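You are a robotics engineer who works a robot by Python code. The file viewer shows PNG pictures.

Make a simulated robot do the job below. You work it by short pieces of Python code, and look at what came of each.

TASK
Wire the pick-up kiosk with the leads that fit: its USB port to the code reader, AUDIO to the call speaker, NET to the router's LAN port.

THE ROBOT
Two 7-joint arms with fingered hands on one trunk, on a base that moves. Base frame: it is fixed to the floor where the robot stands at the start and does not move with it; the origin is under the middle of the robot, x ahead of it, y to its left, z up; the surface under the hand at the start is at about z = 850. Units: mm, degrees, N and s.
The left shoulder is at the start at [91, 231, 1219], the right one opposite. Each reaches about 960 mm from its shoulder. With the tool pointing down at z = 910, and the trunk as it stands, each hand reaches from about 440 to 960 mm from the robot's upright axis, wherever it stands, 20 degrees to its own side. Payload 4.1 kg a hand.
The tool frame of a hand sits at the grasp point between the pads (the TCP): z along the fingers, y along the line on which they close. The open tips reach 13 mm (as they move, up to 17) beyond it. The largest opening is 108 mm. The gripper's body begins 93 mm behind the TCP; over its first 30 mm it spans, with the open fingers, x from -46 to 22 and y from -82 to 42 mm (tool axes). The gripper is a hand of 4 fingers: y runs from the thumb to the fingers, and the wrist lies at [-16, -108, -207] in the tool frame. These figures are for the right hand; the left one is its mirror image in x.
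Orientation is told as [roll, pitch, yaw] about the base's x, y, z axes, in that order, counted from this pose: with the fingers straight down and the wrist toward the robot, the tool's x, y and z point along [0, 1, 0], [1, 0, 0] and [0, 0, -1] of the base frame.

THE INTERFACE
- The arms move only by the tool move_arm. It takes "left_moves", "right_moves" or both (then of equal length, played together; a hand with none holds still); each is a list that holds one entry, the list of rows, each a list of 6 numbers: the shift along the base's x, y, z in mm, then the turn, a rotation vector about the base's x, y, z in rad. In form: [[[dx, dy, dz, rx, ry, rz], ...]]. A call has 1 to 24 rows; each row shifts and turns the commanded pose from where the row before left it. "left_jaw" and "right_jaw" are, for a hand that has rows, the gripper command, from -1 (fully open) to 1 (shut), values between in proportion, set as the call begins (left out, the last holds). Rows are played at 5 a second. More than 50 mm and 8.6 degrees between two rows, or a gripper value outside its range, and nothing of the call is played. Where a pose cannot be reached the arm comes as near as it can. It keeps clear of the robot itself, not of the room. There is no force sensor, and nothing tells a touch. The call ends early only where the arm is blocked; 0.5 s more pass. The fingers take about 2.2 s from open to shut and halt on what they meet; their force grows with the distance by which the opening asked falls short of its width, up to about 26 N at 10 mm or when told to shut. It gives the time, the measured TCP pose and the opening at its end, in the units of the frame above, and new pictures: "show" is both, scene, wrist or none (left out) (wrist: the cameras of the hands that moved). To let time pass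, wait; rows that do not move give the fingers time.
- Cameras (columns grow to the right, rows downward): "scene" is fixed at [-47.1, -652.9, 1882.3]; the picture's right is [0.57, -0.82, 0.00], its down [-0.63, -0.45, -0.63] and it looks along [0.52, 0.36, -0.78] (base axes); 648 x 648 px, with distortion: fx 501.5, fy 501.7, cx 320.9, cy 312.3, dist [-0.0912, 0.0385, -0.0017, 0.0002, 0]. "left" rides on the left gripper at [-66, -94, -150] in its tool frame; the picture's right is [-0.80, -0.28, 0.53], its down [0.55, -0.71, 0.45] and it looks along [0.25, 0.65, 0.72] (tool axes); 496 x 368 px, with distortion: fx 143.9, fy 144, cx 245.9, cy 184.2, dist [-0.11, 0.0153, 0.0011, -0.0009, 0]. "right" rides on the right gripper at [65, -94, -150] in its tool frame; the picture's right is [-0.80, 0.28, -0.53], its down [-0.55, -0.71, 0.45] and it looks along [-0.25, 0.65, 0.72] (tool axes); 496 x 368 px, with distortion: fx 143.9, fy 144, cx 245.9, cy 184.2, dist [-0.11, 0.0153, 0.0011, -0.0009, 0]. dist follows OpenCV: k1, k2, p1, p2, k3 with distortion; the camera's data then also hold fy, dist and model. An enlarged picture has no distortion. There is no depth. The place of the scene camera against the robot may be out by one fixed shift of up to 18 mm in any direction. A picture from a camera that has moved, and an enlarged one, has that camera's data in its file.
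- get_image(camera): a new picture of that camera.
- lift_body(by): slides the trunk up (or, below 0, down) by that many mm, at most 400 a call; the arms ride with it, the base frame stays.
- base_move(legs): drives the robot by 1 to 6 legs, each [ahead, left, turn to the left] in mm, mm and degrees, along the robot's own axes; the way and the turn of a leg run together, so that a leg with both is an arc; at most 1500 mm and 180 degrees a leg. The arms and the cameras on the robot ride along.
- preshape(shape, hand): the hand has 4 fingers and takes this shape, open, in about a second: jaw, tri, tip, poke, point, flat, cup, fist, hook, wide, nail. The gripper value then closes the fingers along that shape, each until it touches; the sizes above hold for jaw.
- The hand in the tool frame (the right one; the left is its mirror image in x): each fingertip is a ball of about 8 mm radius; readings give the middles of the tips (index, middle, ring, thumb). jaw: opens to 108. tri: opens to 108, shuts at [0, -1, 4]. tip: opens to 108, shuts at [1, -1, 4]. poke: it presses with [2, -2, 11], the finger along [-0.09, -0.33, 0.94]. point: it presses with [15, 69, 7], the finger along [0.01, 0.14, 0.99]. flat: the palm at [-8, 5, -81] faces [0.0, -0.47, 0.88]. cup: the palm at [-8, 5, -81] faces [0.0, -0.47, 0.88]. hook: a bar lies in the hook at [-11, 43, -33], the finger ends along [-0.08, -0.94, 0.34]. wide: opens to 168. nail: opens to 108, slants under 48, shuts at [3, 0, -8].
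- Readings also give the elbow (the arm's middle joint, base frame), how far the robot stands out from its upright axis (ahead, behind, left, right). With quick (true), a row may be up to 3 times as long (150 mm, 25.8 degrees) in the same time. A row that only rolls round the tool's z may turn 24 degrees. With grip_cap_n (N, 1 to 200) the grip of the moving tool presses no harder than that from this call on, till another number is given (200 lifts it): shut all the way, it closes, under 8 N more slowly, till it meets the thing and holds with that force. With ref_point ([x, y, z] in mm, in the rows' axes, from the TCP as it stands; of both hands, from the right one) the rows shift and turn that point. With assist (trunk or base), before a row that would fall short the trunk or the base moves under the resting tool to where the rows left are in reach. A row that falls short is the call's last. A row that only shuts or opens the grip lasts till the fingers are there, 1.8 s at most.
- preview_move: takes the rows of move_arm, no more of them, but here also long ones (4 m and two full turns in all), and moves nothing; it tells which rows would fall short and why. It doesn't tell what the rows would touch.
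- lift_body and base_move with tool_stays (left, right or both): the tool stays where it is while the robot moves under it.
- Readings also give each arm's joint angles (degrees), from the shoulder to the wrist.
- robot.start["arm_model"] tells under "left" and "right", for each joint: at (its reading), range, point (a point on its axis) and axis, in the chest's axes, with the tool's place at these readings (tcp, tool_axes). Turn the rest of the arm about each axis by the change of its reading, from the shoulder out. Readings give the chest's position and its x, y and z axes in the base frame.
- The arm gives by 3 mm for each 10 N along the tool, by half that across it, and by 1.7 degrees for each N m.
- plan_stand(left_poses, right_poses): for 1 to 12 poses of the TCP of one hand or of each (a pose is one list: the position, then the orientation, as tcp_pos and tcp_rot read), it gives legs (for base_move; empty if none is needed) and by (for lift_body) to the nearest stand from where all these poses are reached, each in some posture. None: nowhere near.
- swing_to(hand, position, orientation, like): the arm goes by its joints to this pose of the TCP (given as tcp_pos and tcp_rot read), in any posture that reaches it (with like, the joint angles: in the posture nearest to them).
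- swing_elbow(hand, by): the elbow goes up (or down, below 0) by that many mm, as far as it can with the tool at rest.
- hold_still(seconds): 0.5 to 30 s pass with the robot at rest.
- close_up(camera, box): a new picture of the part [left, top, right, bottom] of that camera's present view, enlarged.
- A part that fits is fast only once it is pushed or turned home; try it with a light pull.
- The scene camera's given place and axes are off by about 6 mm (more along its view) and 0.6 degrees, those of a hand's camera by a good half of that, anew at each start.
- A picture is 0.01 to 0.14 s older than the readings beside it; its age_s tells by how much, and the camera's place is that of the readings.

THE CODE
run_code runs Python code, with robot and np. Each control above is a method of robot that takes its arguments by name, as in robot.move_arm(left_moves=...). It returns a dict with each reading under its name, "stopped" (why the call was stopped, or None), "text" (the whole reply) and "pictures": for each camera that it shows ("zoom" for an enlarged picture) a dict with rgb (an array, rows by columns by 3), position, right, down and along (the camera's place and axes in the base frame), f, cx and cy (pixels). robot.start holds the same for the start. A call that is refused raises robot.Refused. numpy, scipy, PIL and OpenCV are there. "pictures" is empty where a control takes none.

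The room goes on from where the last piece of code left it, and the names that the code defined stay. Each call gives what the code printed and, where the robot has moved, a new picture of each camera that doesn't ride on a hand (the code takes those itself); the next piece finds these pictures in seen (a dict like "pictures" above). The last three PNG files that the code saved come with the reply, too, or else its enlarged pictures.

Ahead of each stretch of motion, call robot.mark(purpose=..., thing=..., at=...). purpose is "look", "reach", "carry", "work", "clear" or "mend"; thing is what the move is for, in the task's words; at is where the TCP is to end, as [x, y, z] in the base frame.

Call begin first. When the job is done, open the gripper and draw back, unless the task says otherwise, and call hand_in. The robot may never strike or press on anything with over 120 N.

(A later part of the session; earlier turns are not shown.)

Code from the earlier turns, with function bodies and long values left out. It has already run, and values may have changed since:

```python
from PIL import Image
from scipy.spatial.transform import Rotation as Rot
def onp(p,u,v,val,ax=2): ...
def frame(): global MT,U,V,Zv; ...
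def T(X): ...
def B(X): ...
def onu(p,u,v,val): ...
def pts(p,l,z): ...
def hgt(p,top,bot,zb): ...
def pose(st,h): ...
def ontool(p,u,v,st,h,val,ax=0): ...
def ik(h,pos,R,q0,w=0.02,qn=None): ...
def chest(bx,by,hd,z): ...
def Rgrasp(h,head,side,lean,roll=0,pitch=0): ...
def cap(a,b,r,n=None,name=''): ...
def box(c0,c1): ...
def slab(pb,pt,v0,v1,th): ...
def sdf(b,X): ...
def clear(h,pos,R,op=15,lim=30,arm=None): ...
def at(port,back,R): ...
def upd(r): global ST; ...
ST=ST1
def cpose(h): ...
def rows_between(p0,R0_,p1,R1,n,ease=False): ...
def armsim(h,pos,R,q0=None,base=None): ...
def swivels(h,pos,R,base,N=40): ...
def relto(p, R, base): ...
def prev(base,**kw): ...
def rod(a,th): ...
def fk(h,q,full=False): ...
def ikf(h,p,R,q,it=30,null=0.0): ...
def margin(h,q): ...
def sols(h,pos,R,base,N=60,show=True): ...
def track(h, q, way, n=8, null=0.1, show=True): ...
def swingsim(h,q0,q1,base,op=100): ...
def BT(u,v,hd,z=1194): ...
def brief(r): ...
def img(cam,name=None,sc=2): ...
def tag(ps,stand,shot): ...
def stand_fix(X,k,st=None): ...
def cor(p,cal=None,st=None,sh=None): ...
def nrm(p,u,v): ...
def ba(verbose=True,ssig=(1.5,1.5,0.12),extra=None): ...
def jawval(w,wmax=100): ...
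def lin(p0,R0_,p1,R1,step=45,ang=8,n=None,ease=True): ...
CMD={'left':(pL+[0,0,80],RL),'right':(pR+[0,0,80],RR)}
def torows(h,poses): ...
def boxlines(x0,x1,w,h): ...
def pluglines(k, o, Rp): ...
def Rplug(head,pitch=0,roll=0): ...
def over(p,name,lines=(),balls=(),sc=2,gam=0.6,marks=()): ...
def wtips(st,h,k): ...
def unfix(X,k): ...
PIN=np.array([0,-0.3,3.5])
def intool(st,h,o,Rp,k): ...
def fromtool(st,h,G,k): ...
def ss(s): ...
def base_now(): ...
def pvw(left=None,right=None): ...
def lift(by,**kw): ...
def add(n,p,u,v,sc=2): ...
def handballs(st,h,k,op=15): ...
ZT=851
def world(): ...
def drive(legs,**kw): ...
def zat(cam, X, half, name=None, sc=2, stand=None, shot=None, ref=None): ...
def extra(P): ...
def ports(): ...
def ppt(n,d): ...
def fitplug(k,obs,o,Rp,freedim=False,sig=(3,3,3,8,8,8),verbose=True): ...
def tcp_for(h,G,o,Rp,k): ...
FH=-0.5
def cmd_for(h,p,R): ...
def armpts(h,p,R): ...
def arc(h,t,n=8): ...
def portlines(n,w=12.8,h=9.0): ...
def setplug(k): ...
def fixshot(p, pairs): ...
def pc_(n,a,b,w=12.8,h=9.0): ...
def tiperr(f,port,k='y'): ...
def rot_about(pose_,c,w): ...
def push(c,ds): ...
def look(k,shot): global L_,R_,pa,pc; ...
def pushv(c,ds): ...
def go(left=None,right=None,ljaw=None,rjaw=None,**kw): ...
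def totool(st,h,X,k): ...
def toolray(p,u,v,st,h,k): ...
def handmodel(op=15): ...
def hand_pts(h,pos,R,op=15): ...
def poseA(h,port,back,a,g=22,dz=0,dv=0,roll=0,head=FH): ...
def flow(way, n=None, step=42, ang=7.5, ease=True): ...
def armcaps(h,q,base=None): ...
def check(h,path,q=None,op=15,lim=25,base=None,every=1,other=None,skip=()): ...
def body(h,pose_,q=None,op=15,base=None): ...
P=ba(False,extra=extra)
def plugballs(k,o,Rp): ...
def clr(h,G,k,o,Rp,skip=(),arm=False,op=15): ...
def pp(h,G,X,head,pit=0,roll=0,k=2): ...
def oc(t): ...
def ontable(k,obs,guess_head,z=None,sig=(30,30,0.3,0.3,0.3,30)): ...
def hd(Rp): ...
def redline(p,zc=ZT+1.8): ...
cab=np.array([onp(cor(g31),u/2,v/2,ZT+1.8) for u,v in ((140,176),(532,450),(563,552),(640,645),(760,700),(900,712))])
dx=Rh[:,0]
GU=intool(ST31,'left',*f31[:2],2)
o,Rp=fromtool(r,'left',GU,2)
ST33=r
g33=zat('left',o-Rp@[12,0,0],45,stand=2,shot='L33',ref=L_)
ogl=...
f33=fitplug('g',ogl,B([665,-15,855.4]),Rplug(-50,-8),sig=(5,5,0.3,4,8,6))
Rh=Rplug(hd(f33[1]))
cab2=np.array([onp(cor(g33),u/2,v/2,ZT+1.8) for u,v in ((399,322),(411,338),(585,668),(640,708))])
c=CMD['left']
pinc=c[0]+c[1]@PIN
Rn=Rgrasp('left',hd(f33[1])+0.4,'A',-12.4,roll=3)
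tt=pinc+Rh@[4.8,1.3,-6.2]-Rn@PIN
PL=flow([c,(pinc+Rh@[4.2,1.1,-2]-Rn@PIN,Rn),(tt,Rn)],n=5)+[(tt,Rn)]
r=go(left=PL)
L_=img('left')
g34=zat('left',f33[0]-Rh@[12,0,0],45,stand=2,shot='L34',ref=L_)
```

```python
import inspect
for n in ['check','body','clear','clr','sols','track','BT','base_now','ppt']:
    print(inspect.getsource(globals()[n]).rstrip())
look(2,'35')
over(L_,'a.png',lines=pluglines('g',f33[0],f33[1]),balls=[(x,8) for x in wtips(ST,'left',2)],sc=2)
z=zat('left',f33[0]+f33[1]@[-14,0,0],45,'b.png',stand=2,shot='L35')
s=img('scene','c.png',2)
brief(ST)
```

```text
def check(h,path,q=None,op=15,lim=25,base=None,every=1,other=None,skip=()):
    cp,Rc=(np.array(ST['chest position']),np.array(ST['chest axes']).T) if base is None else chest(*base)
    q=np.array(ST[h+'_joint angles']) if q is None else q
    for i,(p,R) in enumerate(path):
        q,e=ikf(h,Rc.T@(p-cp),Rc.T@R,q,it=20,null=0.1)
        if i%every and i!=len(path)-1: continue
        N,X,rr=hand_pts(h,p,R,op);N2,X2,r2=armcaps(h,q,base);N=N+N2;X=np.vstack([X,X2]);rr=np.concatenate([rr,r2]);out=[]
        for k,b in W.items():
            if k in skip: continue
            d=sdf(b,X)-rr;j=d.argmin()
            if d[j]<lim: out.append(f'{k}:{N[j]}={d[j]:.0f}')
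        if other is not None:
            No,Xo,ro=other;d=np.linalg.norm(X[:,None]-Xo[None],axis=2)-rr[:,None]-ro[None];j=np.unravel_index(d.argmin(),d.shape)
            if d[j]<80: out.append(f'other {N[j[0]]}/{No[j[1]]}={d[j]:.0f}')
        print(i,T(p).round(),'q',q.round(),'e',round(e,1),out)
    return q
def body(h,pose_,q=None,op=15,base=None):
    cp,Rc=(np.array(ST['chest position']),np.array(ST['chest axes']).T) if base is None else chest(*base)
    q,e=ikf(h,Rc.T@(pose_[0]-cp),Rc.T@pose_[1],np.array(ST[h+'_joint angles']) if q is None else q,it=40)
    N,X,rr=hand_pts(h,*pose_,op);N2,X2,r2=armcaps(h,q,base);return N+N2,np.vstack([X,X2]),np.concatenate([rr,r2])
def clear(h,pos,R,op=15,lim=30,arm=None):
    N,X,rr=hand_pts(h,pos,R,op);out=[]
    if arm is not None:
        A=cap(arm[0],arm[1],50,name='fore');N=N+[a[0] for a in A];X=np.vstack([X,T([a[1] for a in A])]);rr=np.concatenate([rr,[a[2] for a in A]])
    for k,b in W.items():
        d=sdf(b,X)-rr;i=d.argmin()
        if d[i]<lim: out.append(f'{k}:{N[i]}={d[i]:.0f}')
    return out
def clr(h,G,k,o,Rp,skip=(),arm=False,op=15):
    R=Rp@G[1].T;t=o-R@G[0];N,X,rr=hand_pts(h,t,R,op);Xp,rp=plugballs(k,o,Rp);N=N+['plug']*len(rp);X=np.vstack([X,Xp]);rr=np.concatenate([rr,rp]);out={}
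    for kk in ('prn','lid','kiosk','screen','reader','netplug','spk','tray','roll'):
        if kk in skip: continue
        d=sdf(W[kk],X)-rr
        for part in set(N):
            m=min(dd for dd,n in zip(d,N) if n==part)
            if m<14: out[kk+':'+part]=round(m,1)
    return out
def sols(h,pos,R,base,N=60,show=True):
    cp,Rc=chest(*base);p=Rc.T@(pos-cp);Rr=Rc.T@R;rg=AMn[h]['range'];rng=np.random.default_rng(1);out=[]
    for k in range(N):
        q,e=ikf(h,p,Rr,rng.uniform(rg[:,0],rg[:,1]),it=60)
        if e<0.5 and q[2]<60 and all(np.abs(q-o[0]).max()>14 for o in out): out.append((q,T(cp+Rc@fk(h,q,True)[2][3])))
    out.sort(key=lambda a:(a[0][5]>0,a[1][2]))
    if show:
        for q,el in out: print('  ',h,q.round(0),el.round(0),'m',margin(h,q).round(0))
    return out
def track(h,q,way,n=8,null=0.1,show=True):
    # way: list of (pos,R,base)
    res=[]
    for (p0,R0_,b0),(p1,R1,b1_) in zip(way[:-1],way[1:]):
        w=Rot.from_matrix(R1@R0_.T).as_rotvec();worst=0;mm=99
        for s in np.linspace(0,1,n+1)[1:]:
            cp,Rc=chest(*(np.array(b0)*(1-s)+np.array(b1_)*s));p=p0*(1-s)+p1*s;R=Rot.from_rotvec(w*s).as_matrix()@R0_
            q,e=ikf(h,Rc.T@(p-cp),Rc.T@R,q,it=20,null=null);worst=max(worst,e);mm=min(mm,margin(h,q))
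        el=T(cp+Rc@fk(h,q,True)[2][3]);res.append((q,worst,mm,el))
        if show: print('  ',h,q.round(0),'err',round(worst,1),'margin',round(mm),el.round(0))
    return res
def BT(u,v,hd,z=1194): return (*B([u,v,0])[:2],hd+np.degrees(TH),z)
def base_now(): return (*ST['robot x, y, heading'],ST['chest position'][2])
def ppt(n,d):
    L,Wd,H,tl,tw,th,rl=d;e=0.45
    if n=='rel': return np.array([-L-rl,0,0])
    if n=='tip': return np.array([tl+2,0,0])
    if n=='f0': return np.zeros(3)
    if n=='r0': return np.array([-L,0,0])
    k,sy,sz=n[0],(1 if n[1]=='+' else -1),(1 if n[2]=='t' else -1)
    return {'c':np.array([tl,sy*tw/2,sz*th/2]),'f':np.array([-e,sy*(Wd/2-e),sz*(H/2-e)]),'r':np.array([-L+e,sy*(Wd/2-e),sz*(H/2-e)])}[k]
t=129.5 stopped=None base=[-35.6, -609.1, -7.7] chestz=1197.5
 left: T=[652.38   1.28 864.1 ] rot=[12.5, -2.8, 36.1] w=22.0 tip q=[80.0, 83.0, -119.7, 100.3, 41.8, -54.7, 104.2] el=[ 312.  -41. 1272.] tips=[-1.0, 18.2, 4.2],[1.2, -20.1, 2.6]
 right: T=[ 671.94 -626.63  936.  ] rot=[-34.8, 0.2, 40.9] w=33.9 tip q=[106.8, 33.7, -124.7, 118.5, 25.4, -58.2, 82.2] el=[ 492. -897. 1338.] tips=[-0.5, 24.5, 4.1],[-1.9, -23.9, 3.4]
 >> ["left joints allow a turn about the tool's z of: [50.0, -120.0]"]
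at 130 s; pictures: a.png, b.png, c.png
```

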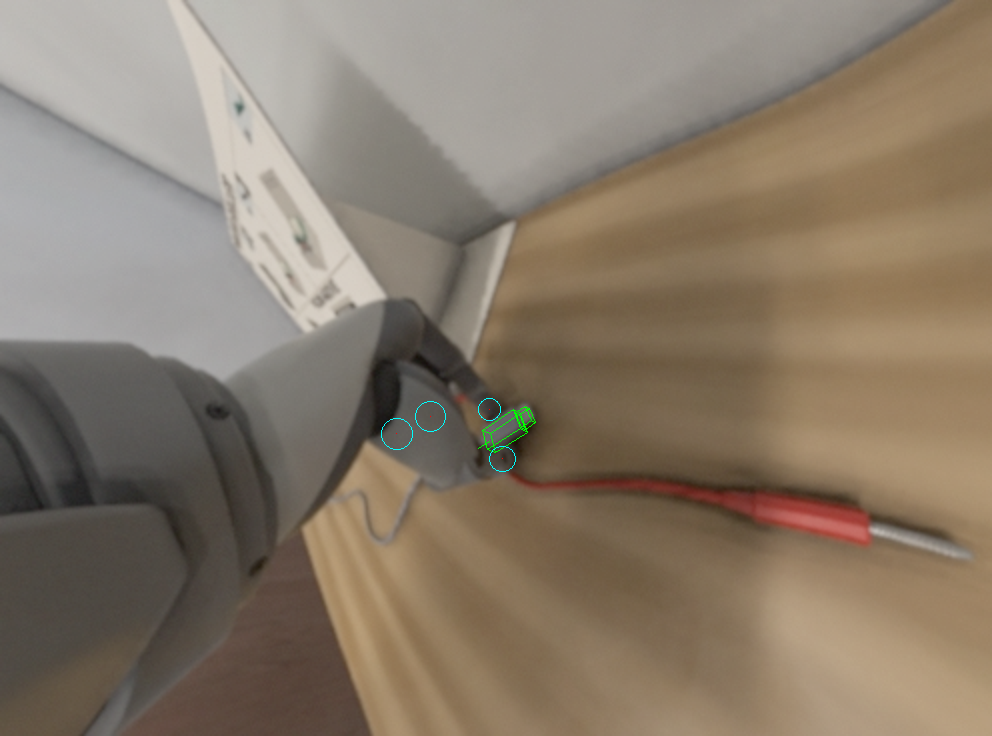

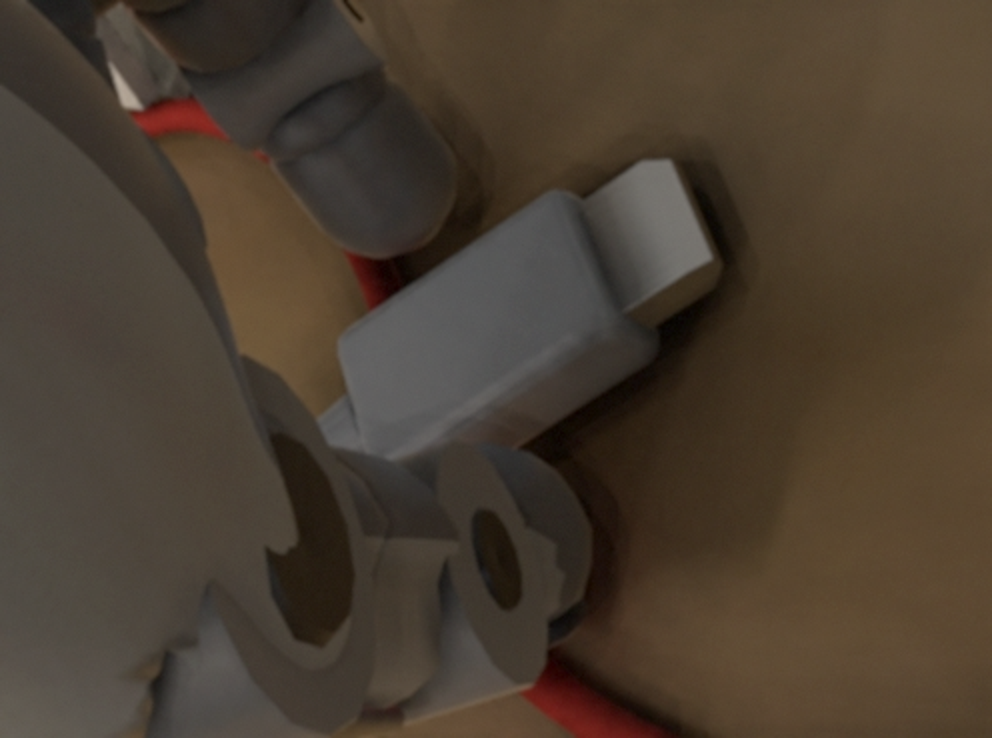

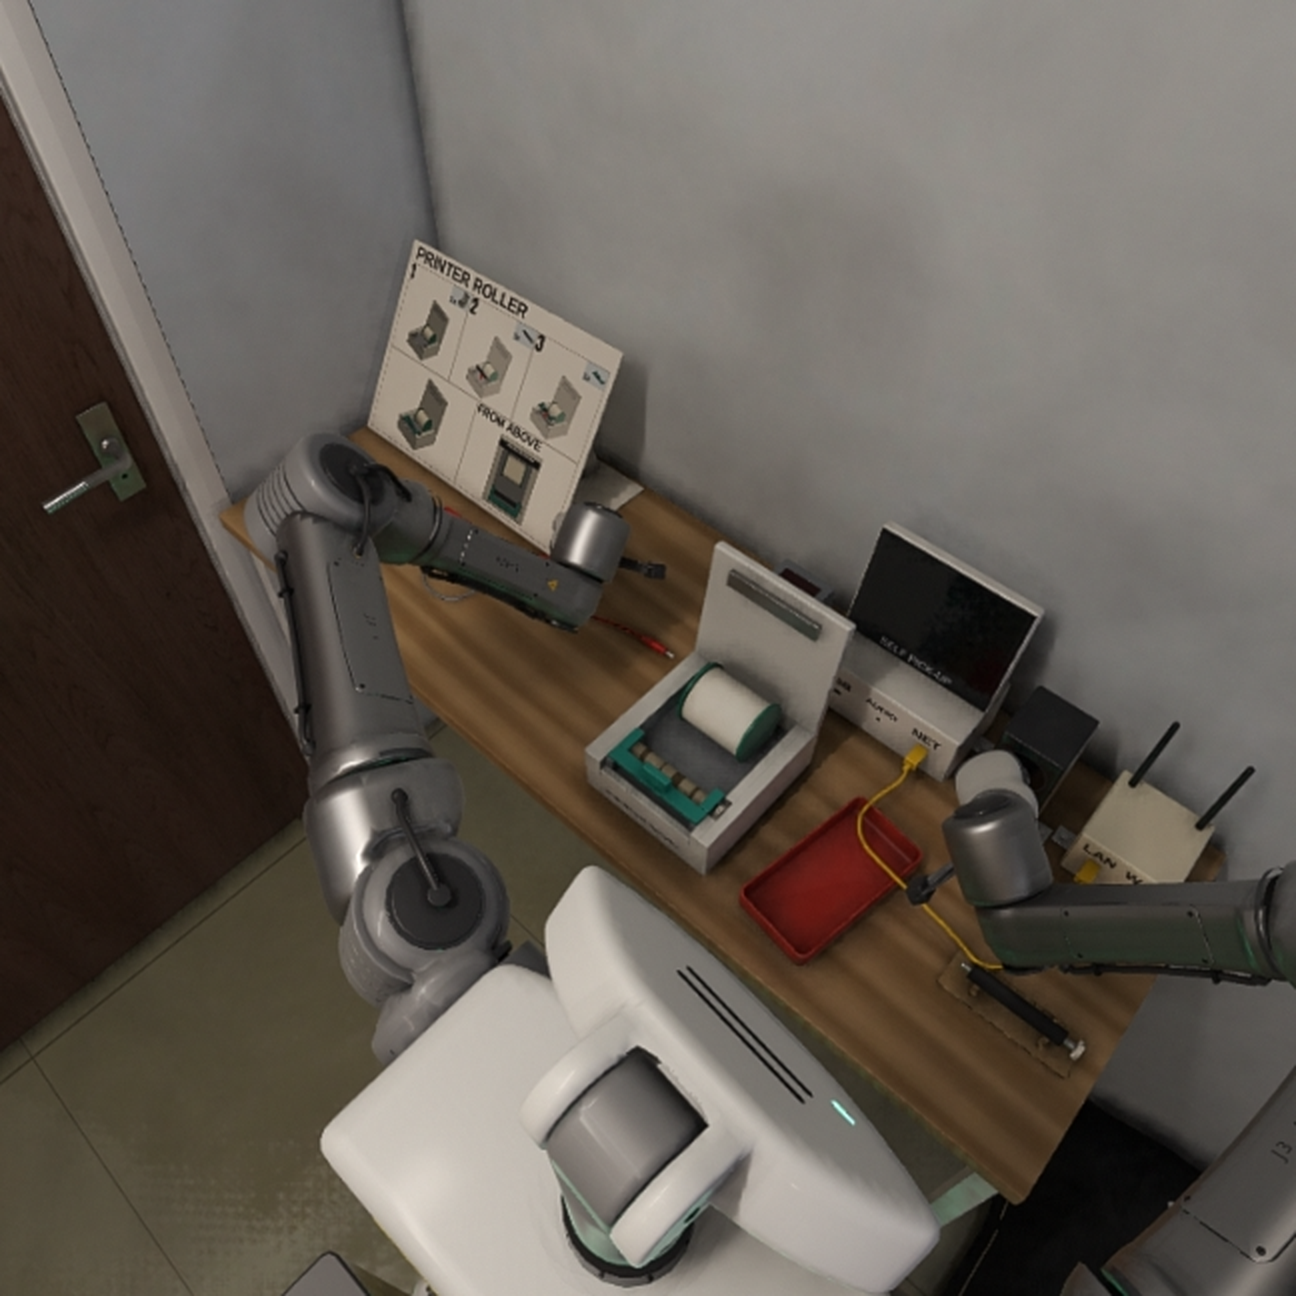

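```python
robot.mark(purpose='mend',thing='USB lead plug',at=[float(x) for x in CMD['left'][0]])
c=CMD['left']
go(left=[(c[0]+[0,0,-0.7],c[1]),(c[0]+[0,0,-0.7],c[1])],ljaw=1,grip_cap_n=200)
look(2,'36')
z=zat('left',f33[0]+f33[1]@[-14,0,0],45,'b.png',stand=2,shot='L36')
print(T(wtips(ST,'left',2)))
```

```text
err left [-2.79 -2.64  3.67] [-0.18  0.24 -0.04]
t=130.8 stopped=None base=[-35.6, -609.2, -7.7] chestz=1196.8
 left: T=[651.37  -1.07 864.4 ] rot=[12.4, -2.7, 36.1] w=6.6 tip q=[79.9, 83.0, -119.7, 100.3, 42.1, -54.6, 104.0] el=[ 314.  -40. 1267.] tips=[-0.9, 10.6, 4.0],[-0.4, -15.0, 3.6]
 right: T=[ 671.97 -626.92  935.8 ] rot=[-34.8, 0.2, 40.9] w=33.9 tip q=[106.8, 33.6, -124.6, 118.4, 25.4, -58.2, 82.2] el=[ 492. -897. 1338.] tips=[-0.5, 24.5, 4.1],[-1.9, -23.9, 3.4]
 >> ["left joints allow a turn about the tool's z of: [50.0, -120.0]"]
[[660.81   4.88 860.8 ]
 [650.86  -9.71 920.75]
 [636.5    0.6  931.59]
 [641.88 -12.35 860.1 ]]
at 131 s; pictures: scene, b.png
```

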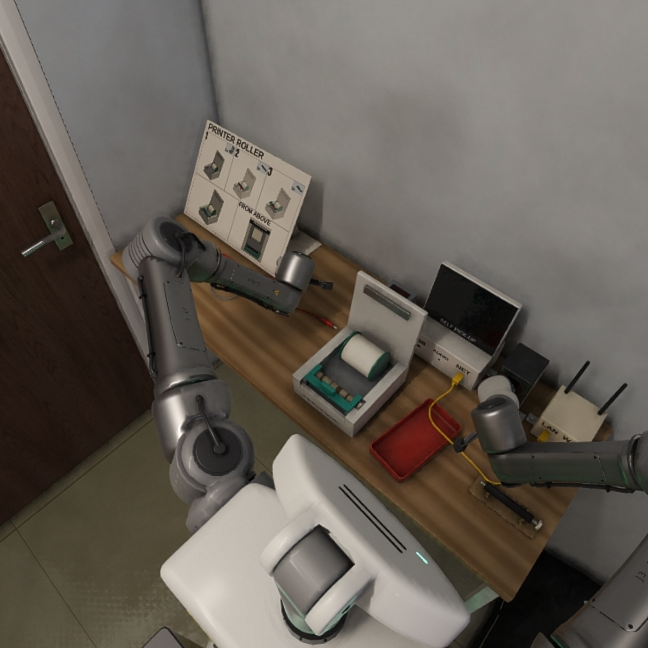

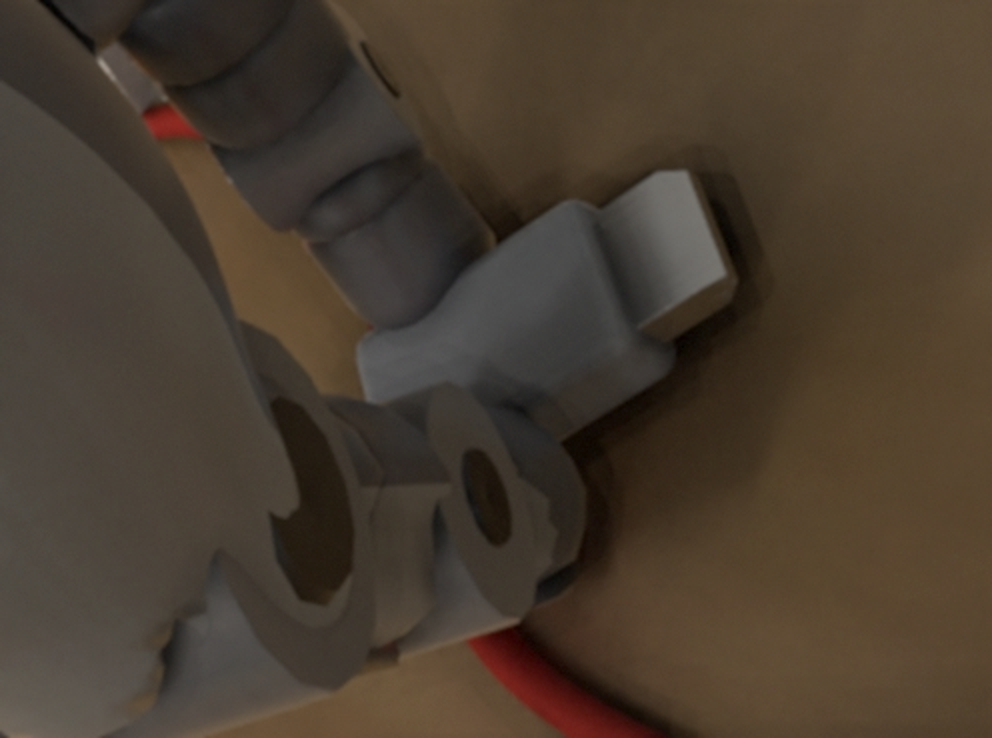

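```python
c=CMD['left']
robot.mark(purpose='carry',thing='USB lead plug',at=[float(x) for x in c[0]+[0,0,32]])
go(left=[(c[0]+[0,0,z],c[1]) for z in (6,16,32)])
look(2,'37')
o_,R__=f33[0]+[0,0,30],f33[1]
z37=zat('left',o_+R__@[-14,0,0],40,'b.png',stand=2,shot='L37')
over(L_,'a.png',sc=2)
print(T(wtips(ST,'left',2)))
```

```text
err left [-1.32  0.07  0.37] [-0.04  0.22 -0.13]
t=131.9 stopped=None base=[-35.5, -609.2, -7.7] chestz=1197.6
 left: T=[652.84   1.64 893.1 ] rot=[12.5, -2.8, 36.0] w=6.1 tip q=[83.9, 85.2, -120.6, 102.4, 44.1, -56.1, 101.5] el=[ 306.  -38. 1289.] tips=[-2.3, 11.5, 5.5],[-0.4, -15.0, 3.6]
 right: T=[ 672.33 -626.58  935.8 ] rot=[-34.8, 0.3, 40.9] w=33.9 tip q=[106.8, 33.7, -124.6, 118.5, 25.4, -58.2, 82.2] el=[ 493. -898. 1332.] tips=[-0.5, 24.5, 4.1],[-1.9, -23.9, 3.4]
 >> ["left joints allow a turn about the tool's z of: [50.0, -130.0]"]
[[663.74   7.49 887.8 ]
 [653.54  -8.   957.43]
 [641.01   1.7  968.06]
 [643.34  -9.62 888.77]]
at 132 s; pictures: scene, b.png, a.png
```

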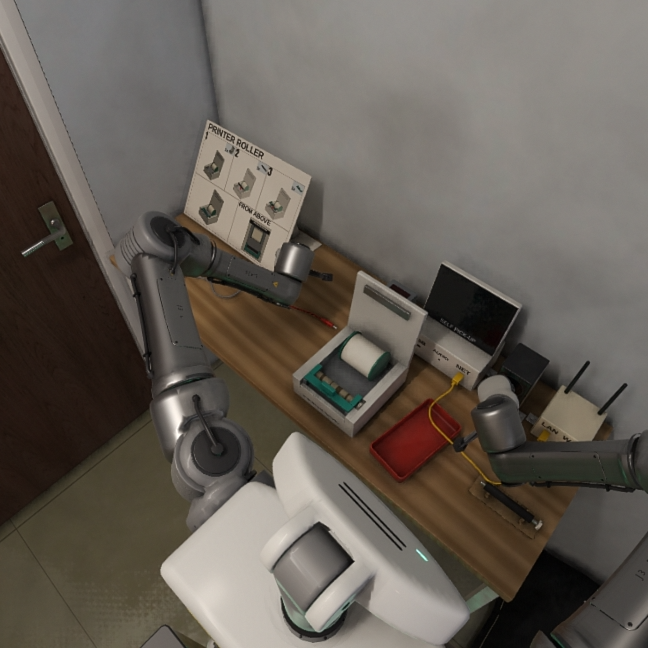

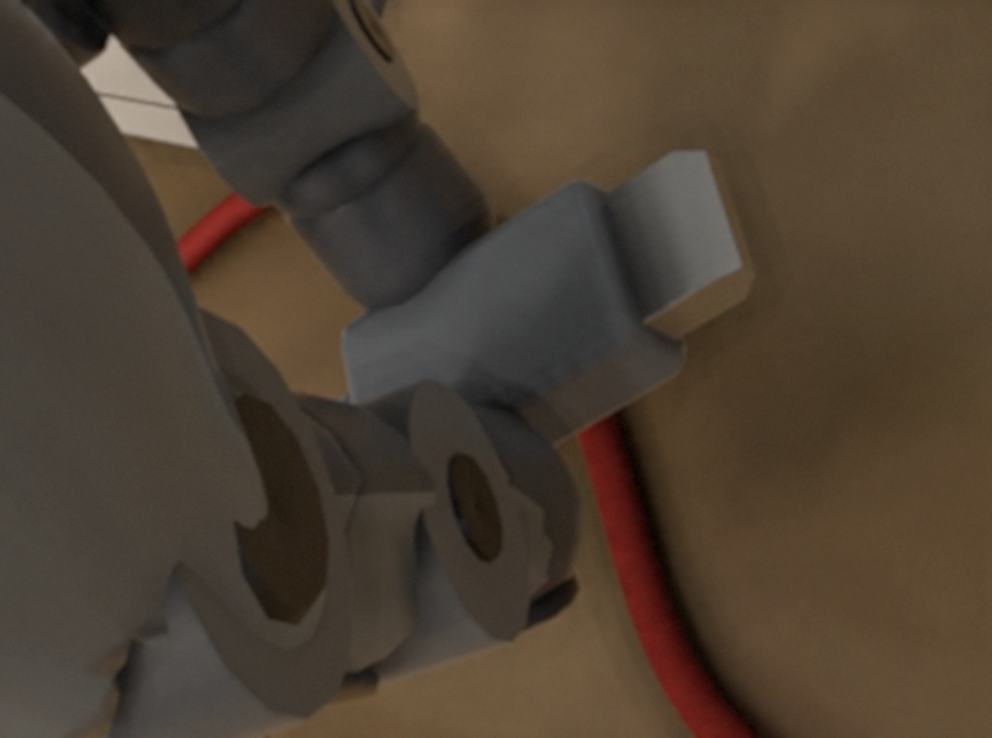

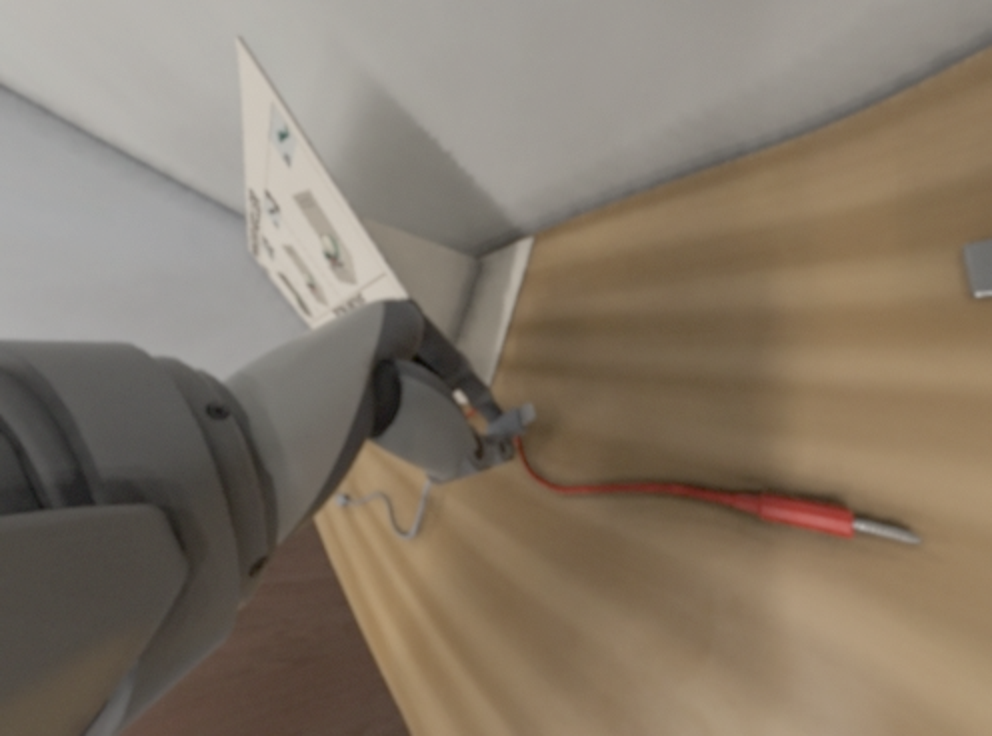

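```python
def crop(p,name,box,sc=6,gam=0.6,lines=(),balls=(),marks=()):
    over(p,'_t.png',lines=lines,balls=balls,sc=sc,gam=gam,marks=marks);im=Image.open('_t.png');k=sc/2
    im.crop([int(b*k) for b in box]).save(name)
crop(z37,'a.png',(320,120,780,460),sc=6,gam=0.55)
f37=fitplug('g',[(z37,'f+t',578,182),(z37,'r+t',343,334),(z37,'f-b',686,360),(z37,'c+t',672,152),(z37,'f-t',648,335)],o_,R__)
over(z37,'b.png',lines=pluglines('g',f37[0],f37[1]),balls=[(x,8) for x in wtips(ST,'left',2)],sc=2)
print((wtips(ST,'left',2)-f37[0])@f37[1])
```

```text
plug at [665.39 -11.25 881.58] roll,pitch(up),head [  3.54  -4.29 -50.88] delta [-1.07  2.64 -4.08  3.06 -3.27 -3.67] dims [27.41 15.29  8.93  8.21 11.78  4.48 10.  ] 
 res [0.  0.1 0.2 0.6 1.4]
[[-16.    10.83   4.38]
 [-15.65  -2.5   75.19]
 [-31.83  -5.51  84.84]
 [-15.68 -15.67   7.02]]
at 132 s; pictures: a.png, b.png
```

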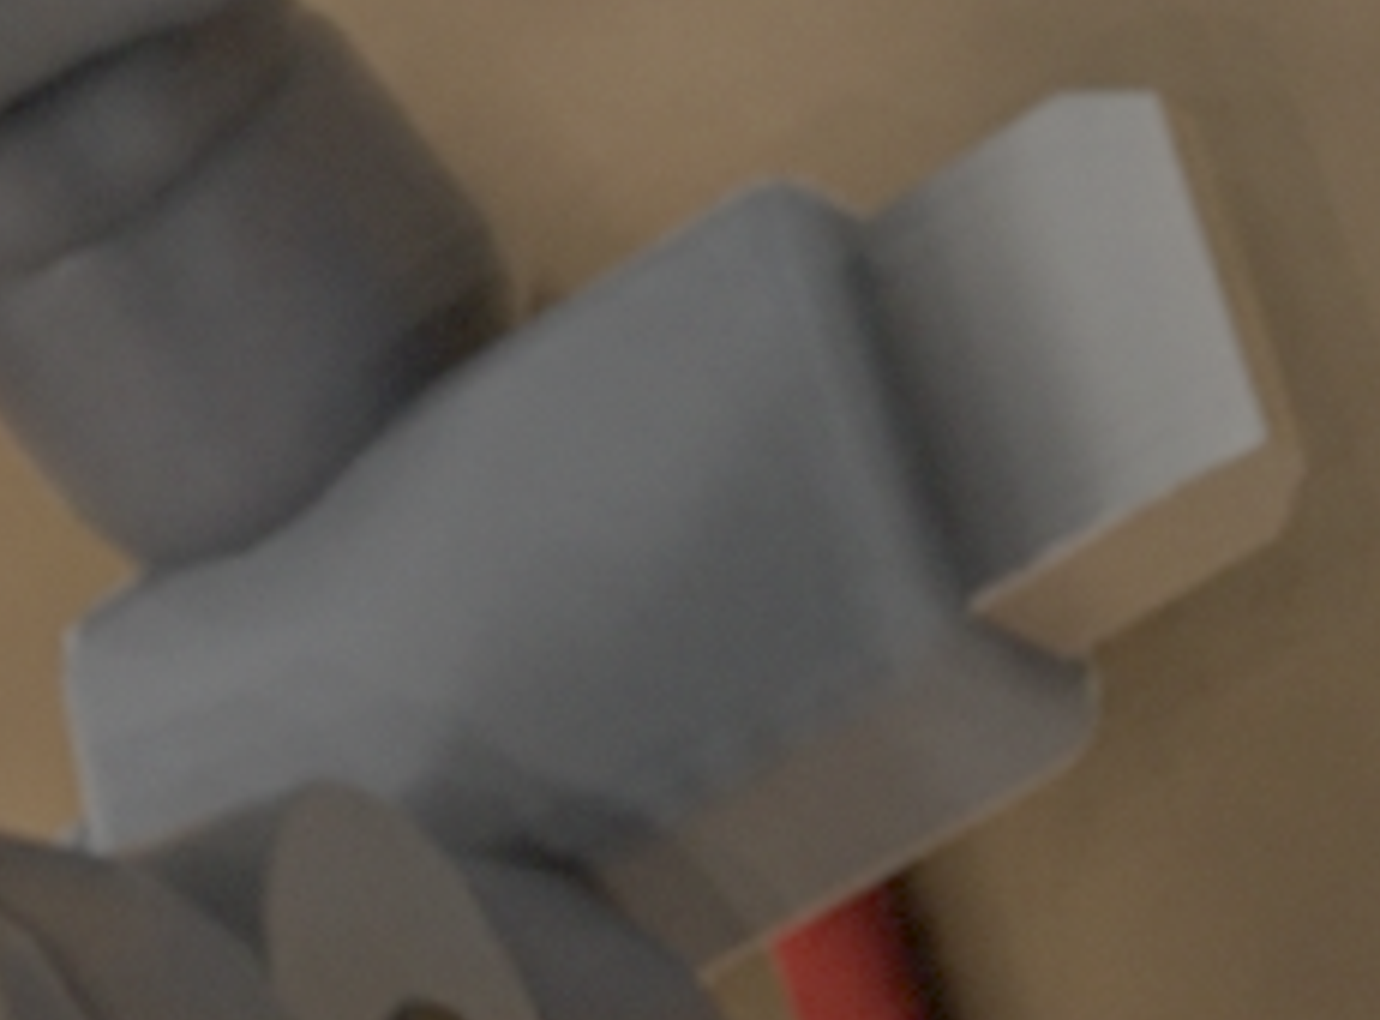

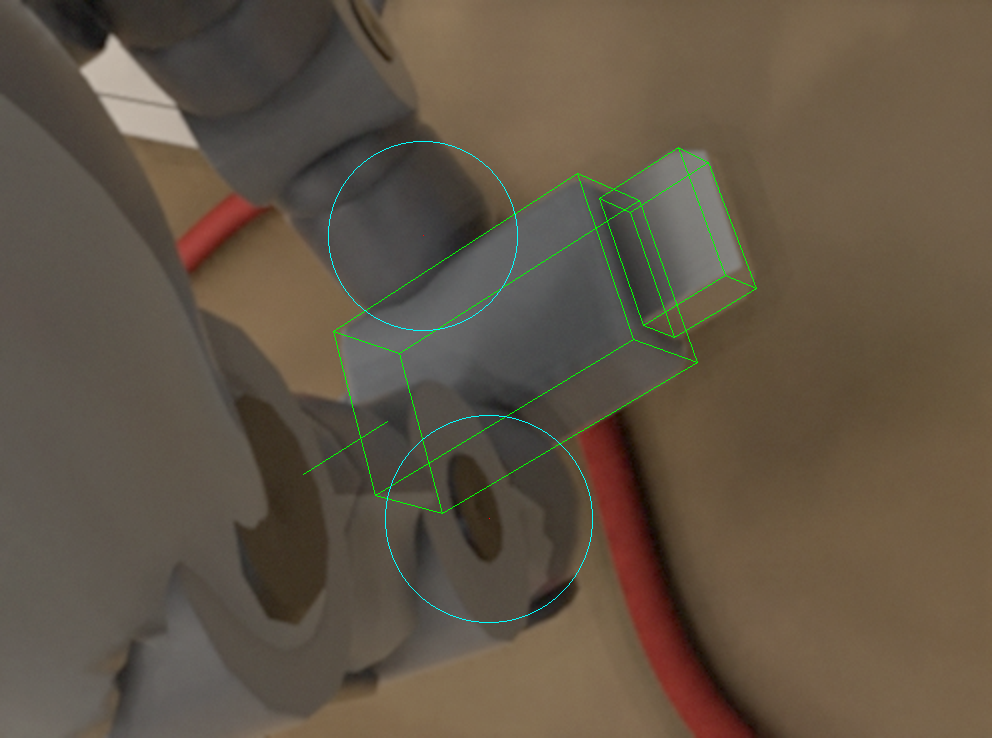

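```python
_ppt=ppt
def ppt(n,d):
    if n[0]=='b' and len(n)==3:
        sy,sz=(1 if n[1]=='+' else -1),(1 if n[2]=='t' else -1);return np.array([0,sy*d[4]/2,sz*d[5]/2])
    return _ppt(n,d)
ob37=[(z37,'f+t',578,181),(z37,'r+t',343,331),(z37,'f-b',686,363),(z37,'c+t',674,151),(z37,'c-b',745,298),(z37,'b-t',645,322),(z37,'b-b',682,337)]
f37=fitplug('g',ob37,f37[0],f37[1],sig=(10,10,10,15,15,15))
tp=(wtips(ST,'left',2)-f37[0])@f37[1];print(tp[[0,3]])
q=cor(z37);d=f37[0]-q['position'];d/=np.linalg.norm(d);print('ray in plug frame',d@f37[1])
# with the plug centred between the pads
s=((tp[0,1]+tp[3,1])/2)/(d@f37[1][:,1]);print('shift',s)
f37b=fitplug('g',ob37,f37[0]+d*s*0.6,f37[1],sig=(.1,.1,.1,15,15,15))
print(((wtips(ST,'left',2)-f37b[0])@f37b[1])[[0,3]])
GU=intool(ST,'left',f37b[0],f37b[1],2);print(GU)
over(z37,'b.png',lines=pluglines('g',f37b[0],f37b[1]),balls=[(x,8) for x in wtips(ST,'left',2)],sc=2)
for a,pit in ((0,0),):
    t,R=pp('left',GU,T(P['USB']),FH);print(T(t),R.T@[0,0,-1],T(R[:,2]))
```

```text
plug at [665.37 -10.6  880.96] roll,pitch(up),head [  3.82  -3.77 -51.96] delta [-0.47  0.35 -0.68  0.36 -0.59 -1.05] dims [27.41 15.29  8.93  8.21 11.78  4.48 10.  ] 
 res [0.2 0.  0.3 0.3 0.9 0.5 0.8]
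[[-15.67  10.23   5.15]
 [-14.83 -16.25   7.95]]
ray in plug frame [-0.43  0.43 -0.8 ]
shift -7.005479147424953
plug at [665.   -13.43 884.05] roll,pitch(up),head [  3.56  -1.97 -52.83] delta [-0.   -0.   -0.   -0.22 -1.86 -0.75] dims [27.41 15.29  8.93  8.21 11.78  4.48 10.  ] 
 res [0.1 0.  0.1 0.3 0.9 0.7 0.7]
[[-17.55  11.8    2.42]
 [-16.28 -14.67   5.09]]
(array([-18.72,  -2.03,   5.03]), array([[-0.98, -0.1 ,  0.19],
       [-0.1 ,  0.99, -0.02],
       [-0.19, -0.04, -0.98]]))
[ 705.97 -374.61  898.25] [-0.19  0.02  0.98] [-0.19 -0.03 -0.98]
at 132 s; pictures: b.png
```

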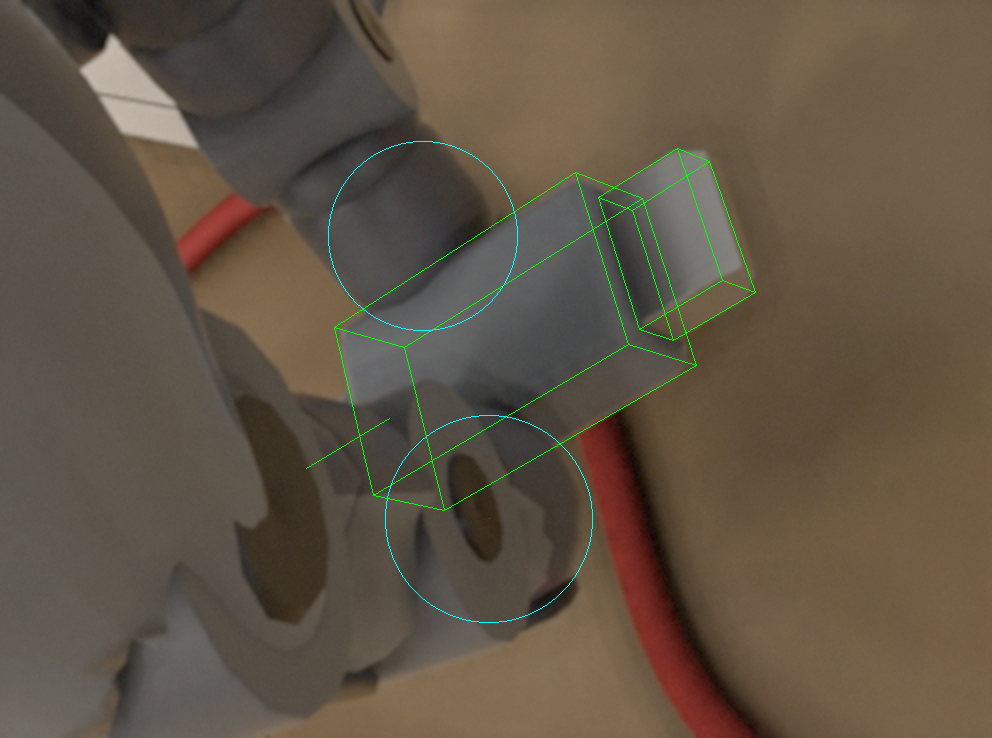

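```python
def hp(h,G,X,head,a,roll=0,k=2,side='A'):
    R=Rgrasp(h,head,side,-a,roll);return tcp_for(h,G,B(X),R@G[1],k)
def hclr(h,G,X,head,a,roll=0,**kw):
    R=Rgrasp(h,head,'A',-a,roll);Rp=R@G[1];e=Rot.from_matrix(MT.T@Rp).as_euler('xyz',degrees=True)
    return 'plug r,p,h %.0f %.0f %.0f'%(e[0],-e[1],e[2]),clr(h,G,'g',B(X),Rp,**kw)
pu=T(P['USB'])
for X,hh,a in [((741,-388,995),2,12),((741,-388,995),2,16),((725,-392,965),2,14),((725,-392,965),2,18),((712,-392,936),2,13),((712,-392,936),4,15),((709,-385,910),4,12),((709,-377,890),5,10),((709,-377,890),5,8),((718,-376.6,890),5,8),((724,-376.6,890),5,8),((724,-376.6,890),5,4)]:
    print(X,hh,a,*hclr('left',GU,np.array(X,float),hh,a))
```

```text
(741, -388, 995) 2 12 plug r,p,h 1 -1 -4 {}
(741, -388, 995) 2 16 plug r,p,h 0 -5 -4 {}
(725, -392, 965) 2 14 plug r,p,h 1 -3 -4 {'screen:cam': np.float64(13.6)}
(725, -392, 965) 2 18 plug r,p,h 0 -7 -4 {'screen:cam': np.float64(8.0)}
(712, -392, 936) 2 13 plug r,p,h 1 -2 -4 {'lid:ring': np.float64(11.6), 'lid:palm': np.float64(12.6), 'kiosk:plug': np.float64(2.0), 'screen:cam': np.float64(3.2)}
(712, -392, 936) 4 15 plug r,p,h 1 -4 -2 {'lid:ring': np.float64(12.4), 'kiosk:plug': np.float64(2.0), 'screen:cam': np.float64(-5.7), 'screen:camarm': np.float64(8.2)}
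(709, -385, 910) 4 12 plug r,p,h 1 -1 -2 {'lid:ring': np.float64(11.2), 'lid:hyp': np.float64(11.3), 'lid:palm': np.float64(11.2), 'kiosk:plug': np.float64(4.6), 'screen:cam': np.float64(-1.2), 'screen:camarm': np.float64(13.7)}
(709, -377, 890) 5 10 plug r,p,h 1 1 -1 {'lid:ring': np.float64(11.2), 'lid:hyp': np.float64(7.9), 'lid:palm': np.float64(10.4), 'kiosk:plug': np.float64(4.7), 'kiosk:thP': np.float64(11.4), 'screen:cam': np.float64(-1.6), 'screen:camarm': np.float64(13.2)}
(709, -377, 890) 5 8 plug r,p,h 1 3 -1 {'lid:ring': np.float64(7.9), 'lid:hyp': np.float64(4.0), 'lid:palm': np.float64(6.8), 'kiosk:plug': np.float64(4.7), 'kiosk:thP': np.float64(12.9), 'screen:cam': np.float64(4.4)}
(718, -376.6, 890) 5 8 plug r,p,h 1 3 -1 {'lid:hyp': np.float64(12.4), 'kiosk:idx': np.float64(13.1), 'kiosk:thB': np.float64(12.3), 'kiosk:idxK': np.float64(7.1), 'kiosk:th': np.float64(9.7), 'kiosk:idxP': np.float64(8.1), 'kiosk:plug': np.float64(-4.3), 'kiosk:thP': np.float64(4.3), 'screen:cam': np.float64(-4.3), 'screen:camarm': np.float64(10.3)}
(724, -376.6, 890) 5 8 plug r,p,h 1 3 -1 {'kiosk:idx': np.float64(7.1), 'kiosk:thB': np.float64(10.0), 'kiosk:idxK': np.float64(1.3), 'kiosk:th': np.float64(3.7), 'kiosk:idxP': np.float64(2.1), 'kiosk:plug': np.float64(-10.3), 'kiosk:thP': np.float64(-1.4), 'screen:cam': np.float64(-10.1), 'screen:camarm': np.float64(4.5)}
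(724, -376.6, 890) 5 4 plug r,p,h 2 7 -1 {'lid:hyp': np.float64(10.2), 'kiosk:idx': np.float64(8.4), 'kiosk:thB': np.float64(11.0), 'kiosk:idxK': np.float64(4.3), 'kiosk:th': np.float64(5.3), 'kiosk:idxP': np.float64(5.0), 'kiosk:plug': np.float64(-10.2), 'kiosk:thP': np.float64(1.6), 'screen:cam': np.float64(2.0)}
at 132 s; pictures: none, as the robot has not moved
```

```python
off=cpose('left')[0]-CMD['left'][0];off=np.array([-1.,0,2.])
wayA=[CMD['left'],oc(hp('left',GU,(688,-70,950),-40,12,2)),oc(hp('left',GU,(722,-160,1000),-20,12))]
wayB=[wayA[-1],oc(hp('left',GU,(745,-250,1005),-2,12)),oc(hp('left',GU,(741,-388,995),1,13))]
pA=flow(wayA,n=10);pB=flow(wayB,n=12)
pvw(left=pA+pB)
check('left',pA+pB,every=2,other=body('right',cpose('right')))
```

```text
left_moves max step 23.5 4.3
every row is in reach
0 [657.  -7. 905.] q [  78.   85. -110.  102.   46.  -61.   98.] e 0.0 []
2 [666. -31. 935.] q [  76.   84. -100.  104.   50.  -70.   96.] e 0.0 []
4 [678. -65. 964.] q [ 78.  81. -96. 104.  55. -79.  98.] e 0.0 ['lid:cam=14']
6 [ 691. -102.  987.] q [ 84.  76. -97. 102.  63. -88. 105.] e 0.0 []
8 [ 702. -137. 1003.] q [  92.   71. -104.   99.   72.  -90.  112.] e 0.0 []
10 [ 710. -163. 1009.] q [  97.   66. -109.   96.   78.  -91.  117.] e 0.0 []
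12 [ 719. -198. 1011.] q [ 101.   59. -113.   91.   86.  -92.  123.] e 0.0 []
14 [ 727. -241. 1012.] q [ 104.   52. -116.   86.   95.  -94.  130.] e 0.0 []
16 [ 731. -288. 1011.] q [ 106.   46. -118.   83.  101.  -94.  133.] e 0.0 []
18 [ 730. -333. 1009.] q [ 107.   41. -118.   81.  105.  -95.  136.] e 0.0 []
20 [ 726. -370. 1005.] q [ 108.   36. -119.   80.  109.  -95.  138.] e 0.0 []
21 [ 724. -385. 1003.] q [ 109.   35. -119.   79.  110.  -95.  139.] e 0.0 []
at 132 s; pictures: scene
```

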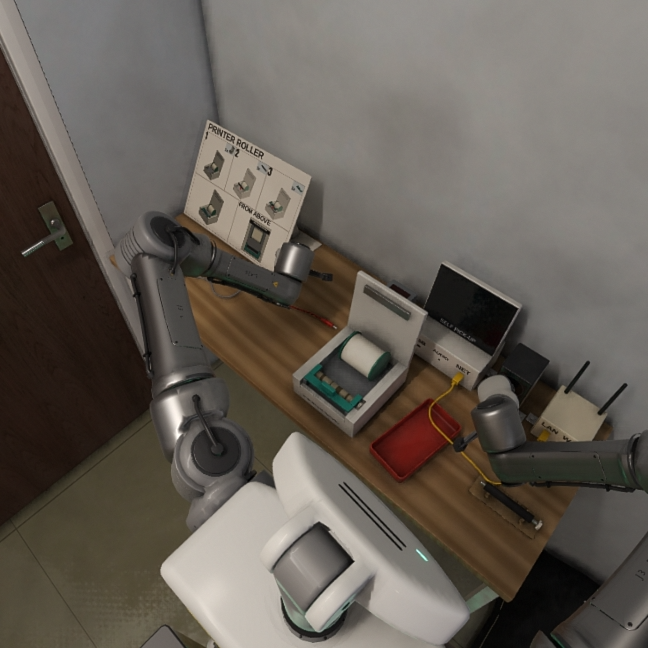

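```python
wayA=[CMD['left'],oc(hp('left',GU,(692,-50,955),-36,12,2)),oc(hp('left',GU,(726,-155,1002),-17,12))]
pA=flow(wayA,n=10)
check('left',pA,every=1,lim=40)
pvw(left=pA)
```

```text
0 [659.  -3. 908.] q [  79.   85. -110.  102.   47.  -61.   98.] e 0.0 []
1 [664. -11. 925.] q [  77.   85. -104.  102.   50.  -66.   97.] e 0.0 []
2 [671. -21. 944.] q [  77.   84. -100.  102.   52.  -71.   96.] e 0.0 ['lid:cam=38']
3 [677. -34. 960.] q [ 78.  82. -98. 101.  55. -76.  97.] e 0.0 ['lid:cam=33']
4 [683. -50. 973.] q [ 79.  80. -96. 100.  58. -81.  99.] e 0.0 ['lid:fore=37']
5 [690. -69. 985.] q [ 82.  78. -96.  99.  61. -85. 102.] e 0.0 ['lid:fore=32']
6 [696. -89. 995.] q [ 86.  75. -99.  98.  65. -88. 105.] e 0.0 ['lid:fore=37']
7 [ 701. -110. 1003.] q [  90.   72. -102.   97.   70.  -90.  109.] e 0.0 []
8 [ 706. -130. 1007.] q [  94.   70. -106.   96.   74.  -91.  113.] e 0.0 []
9 [ 709. -146. 1009.] q [  96.   67. -108.   95.   77.  -91.  115.] e 0.0 []
left_moves max step 23.8 3.8
every row is in reach
at 132 s; pictures: scene
```

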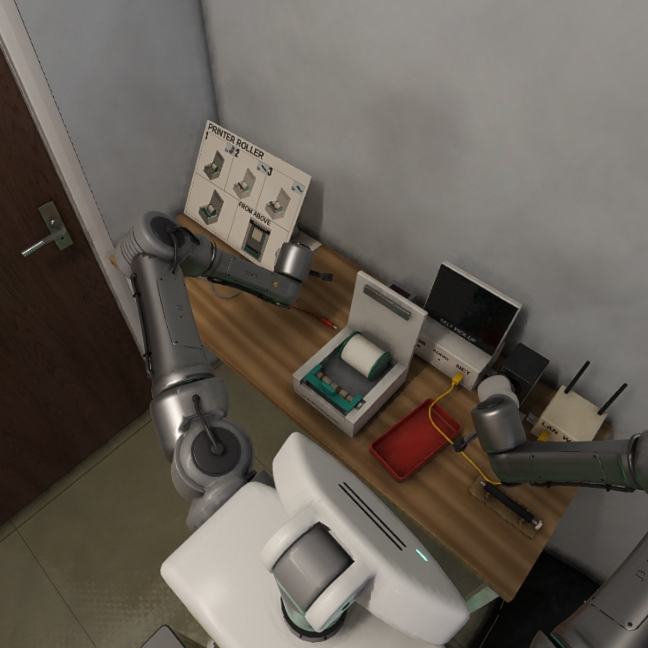

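```python
robot.mark(purpose='carry',thing='USB lead plug to the kiosk USB port',at=[float(x) for x in hp('left',GU,(741,-388,995),1,13)[0]])
go(left=pA)
look(2,'38')
o_,R__=fromtool(ST,'left',GU,2)
z38=zat('left',o_+R__@[-14,0,0],40,None,stand=2,shot='L38')
over(z38,'b.png',lines=pluglines('g',o_,R__),sc=2)
over(L_,'a.png',sc=2)
```

```text
err left [-0.21 -1.78 -0.21] [-0.05  0.13 -0.21]
t=134.5 stopped=None base=[-35.5, -609.1, -7.7] chestz=1198.8
 left: T=[ 709.26 -148.17 1009.2 ] rot=[12.1, 0.1, 65.7] w=7.1 tip q=[98.2, 67.8, -110.8, 96.5, 78.0, -89.9, 116.2] el=[ 400. -123. 1329.] tips=[-0.7, 11.5, 5.6],[-0.4, -15.0, 3.6]
 right: T=[ 672.47 -626.86  935.6 ] rot=[-34.8, 0.3, 40.9] w=33.9 tip q=[106.7, 33.6, -124.7, 118.5, 25.3, -58.4, 82.3] el=[ 494. -896. 1340.] tips=[-0.5, 24.5, 4.1],[-1.9, -23.9, 3.4]
 >> ["left joints allow a turn about the tool's z of: [170.0, -80.0]"]
at 135 s; pictures: scene, b.png, a.png
```

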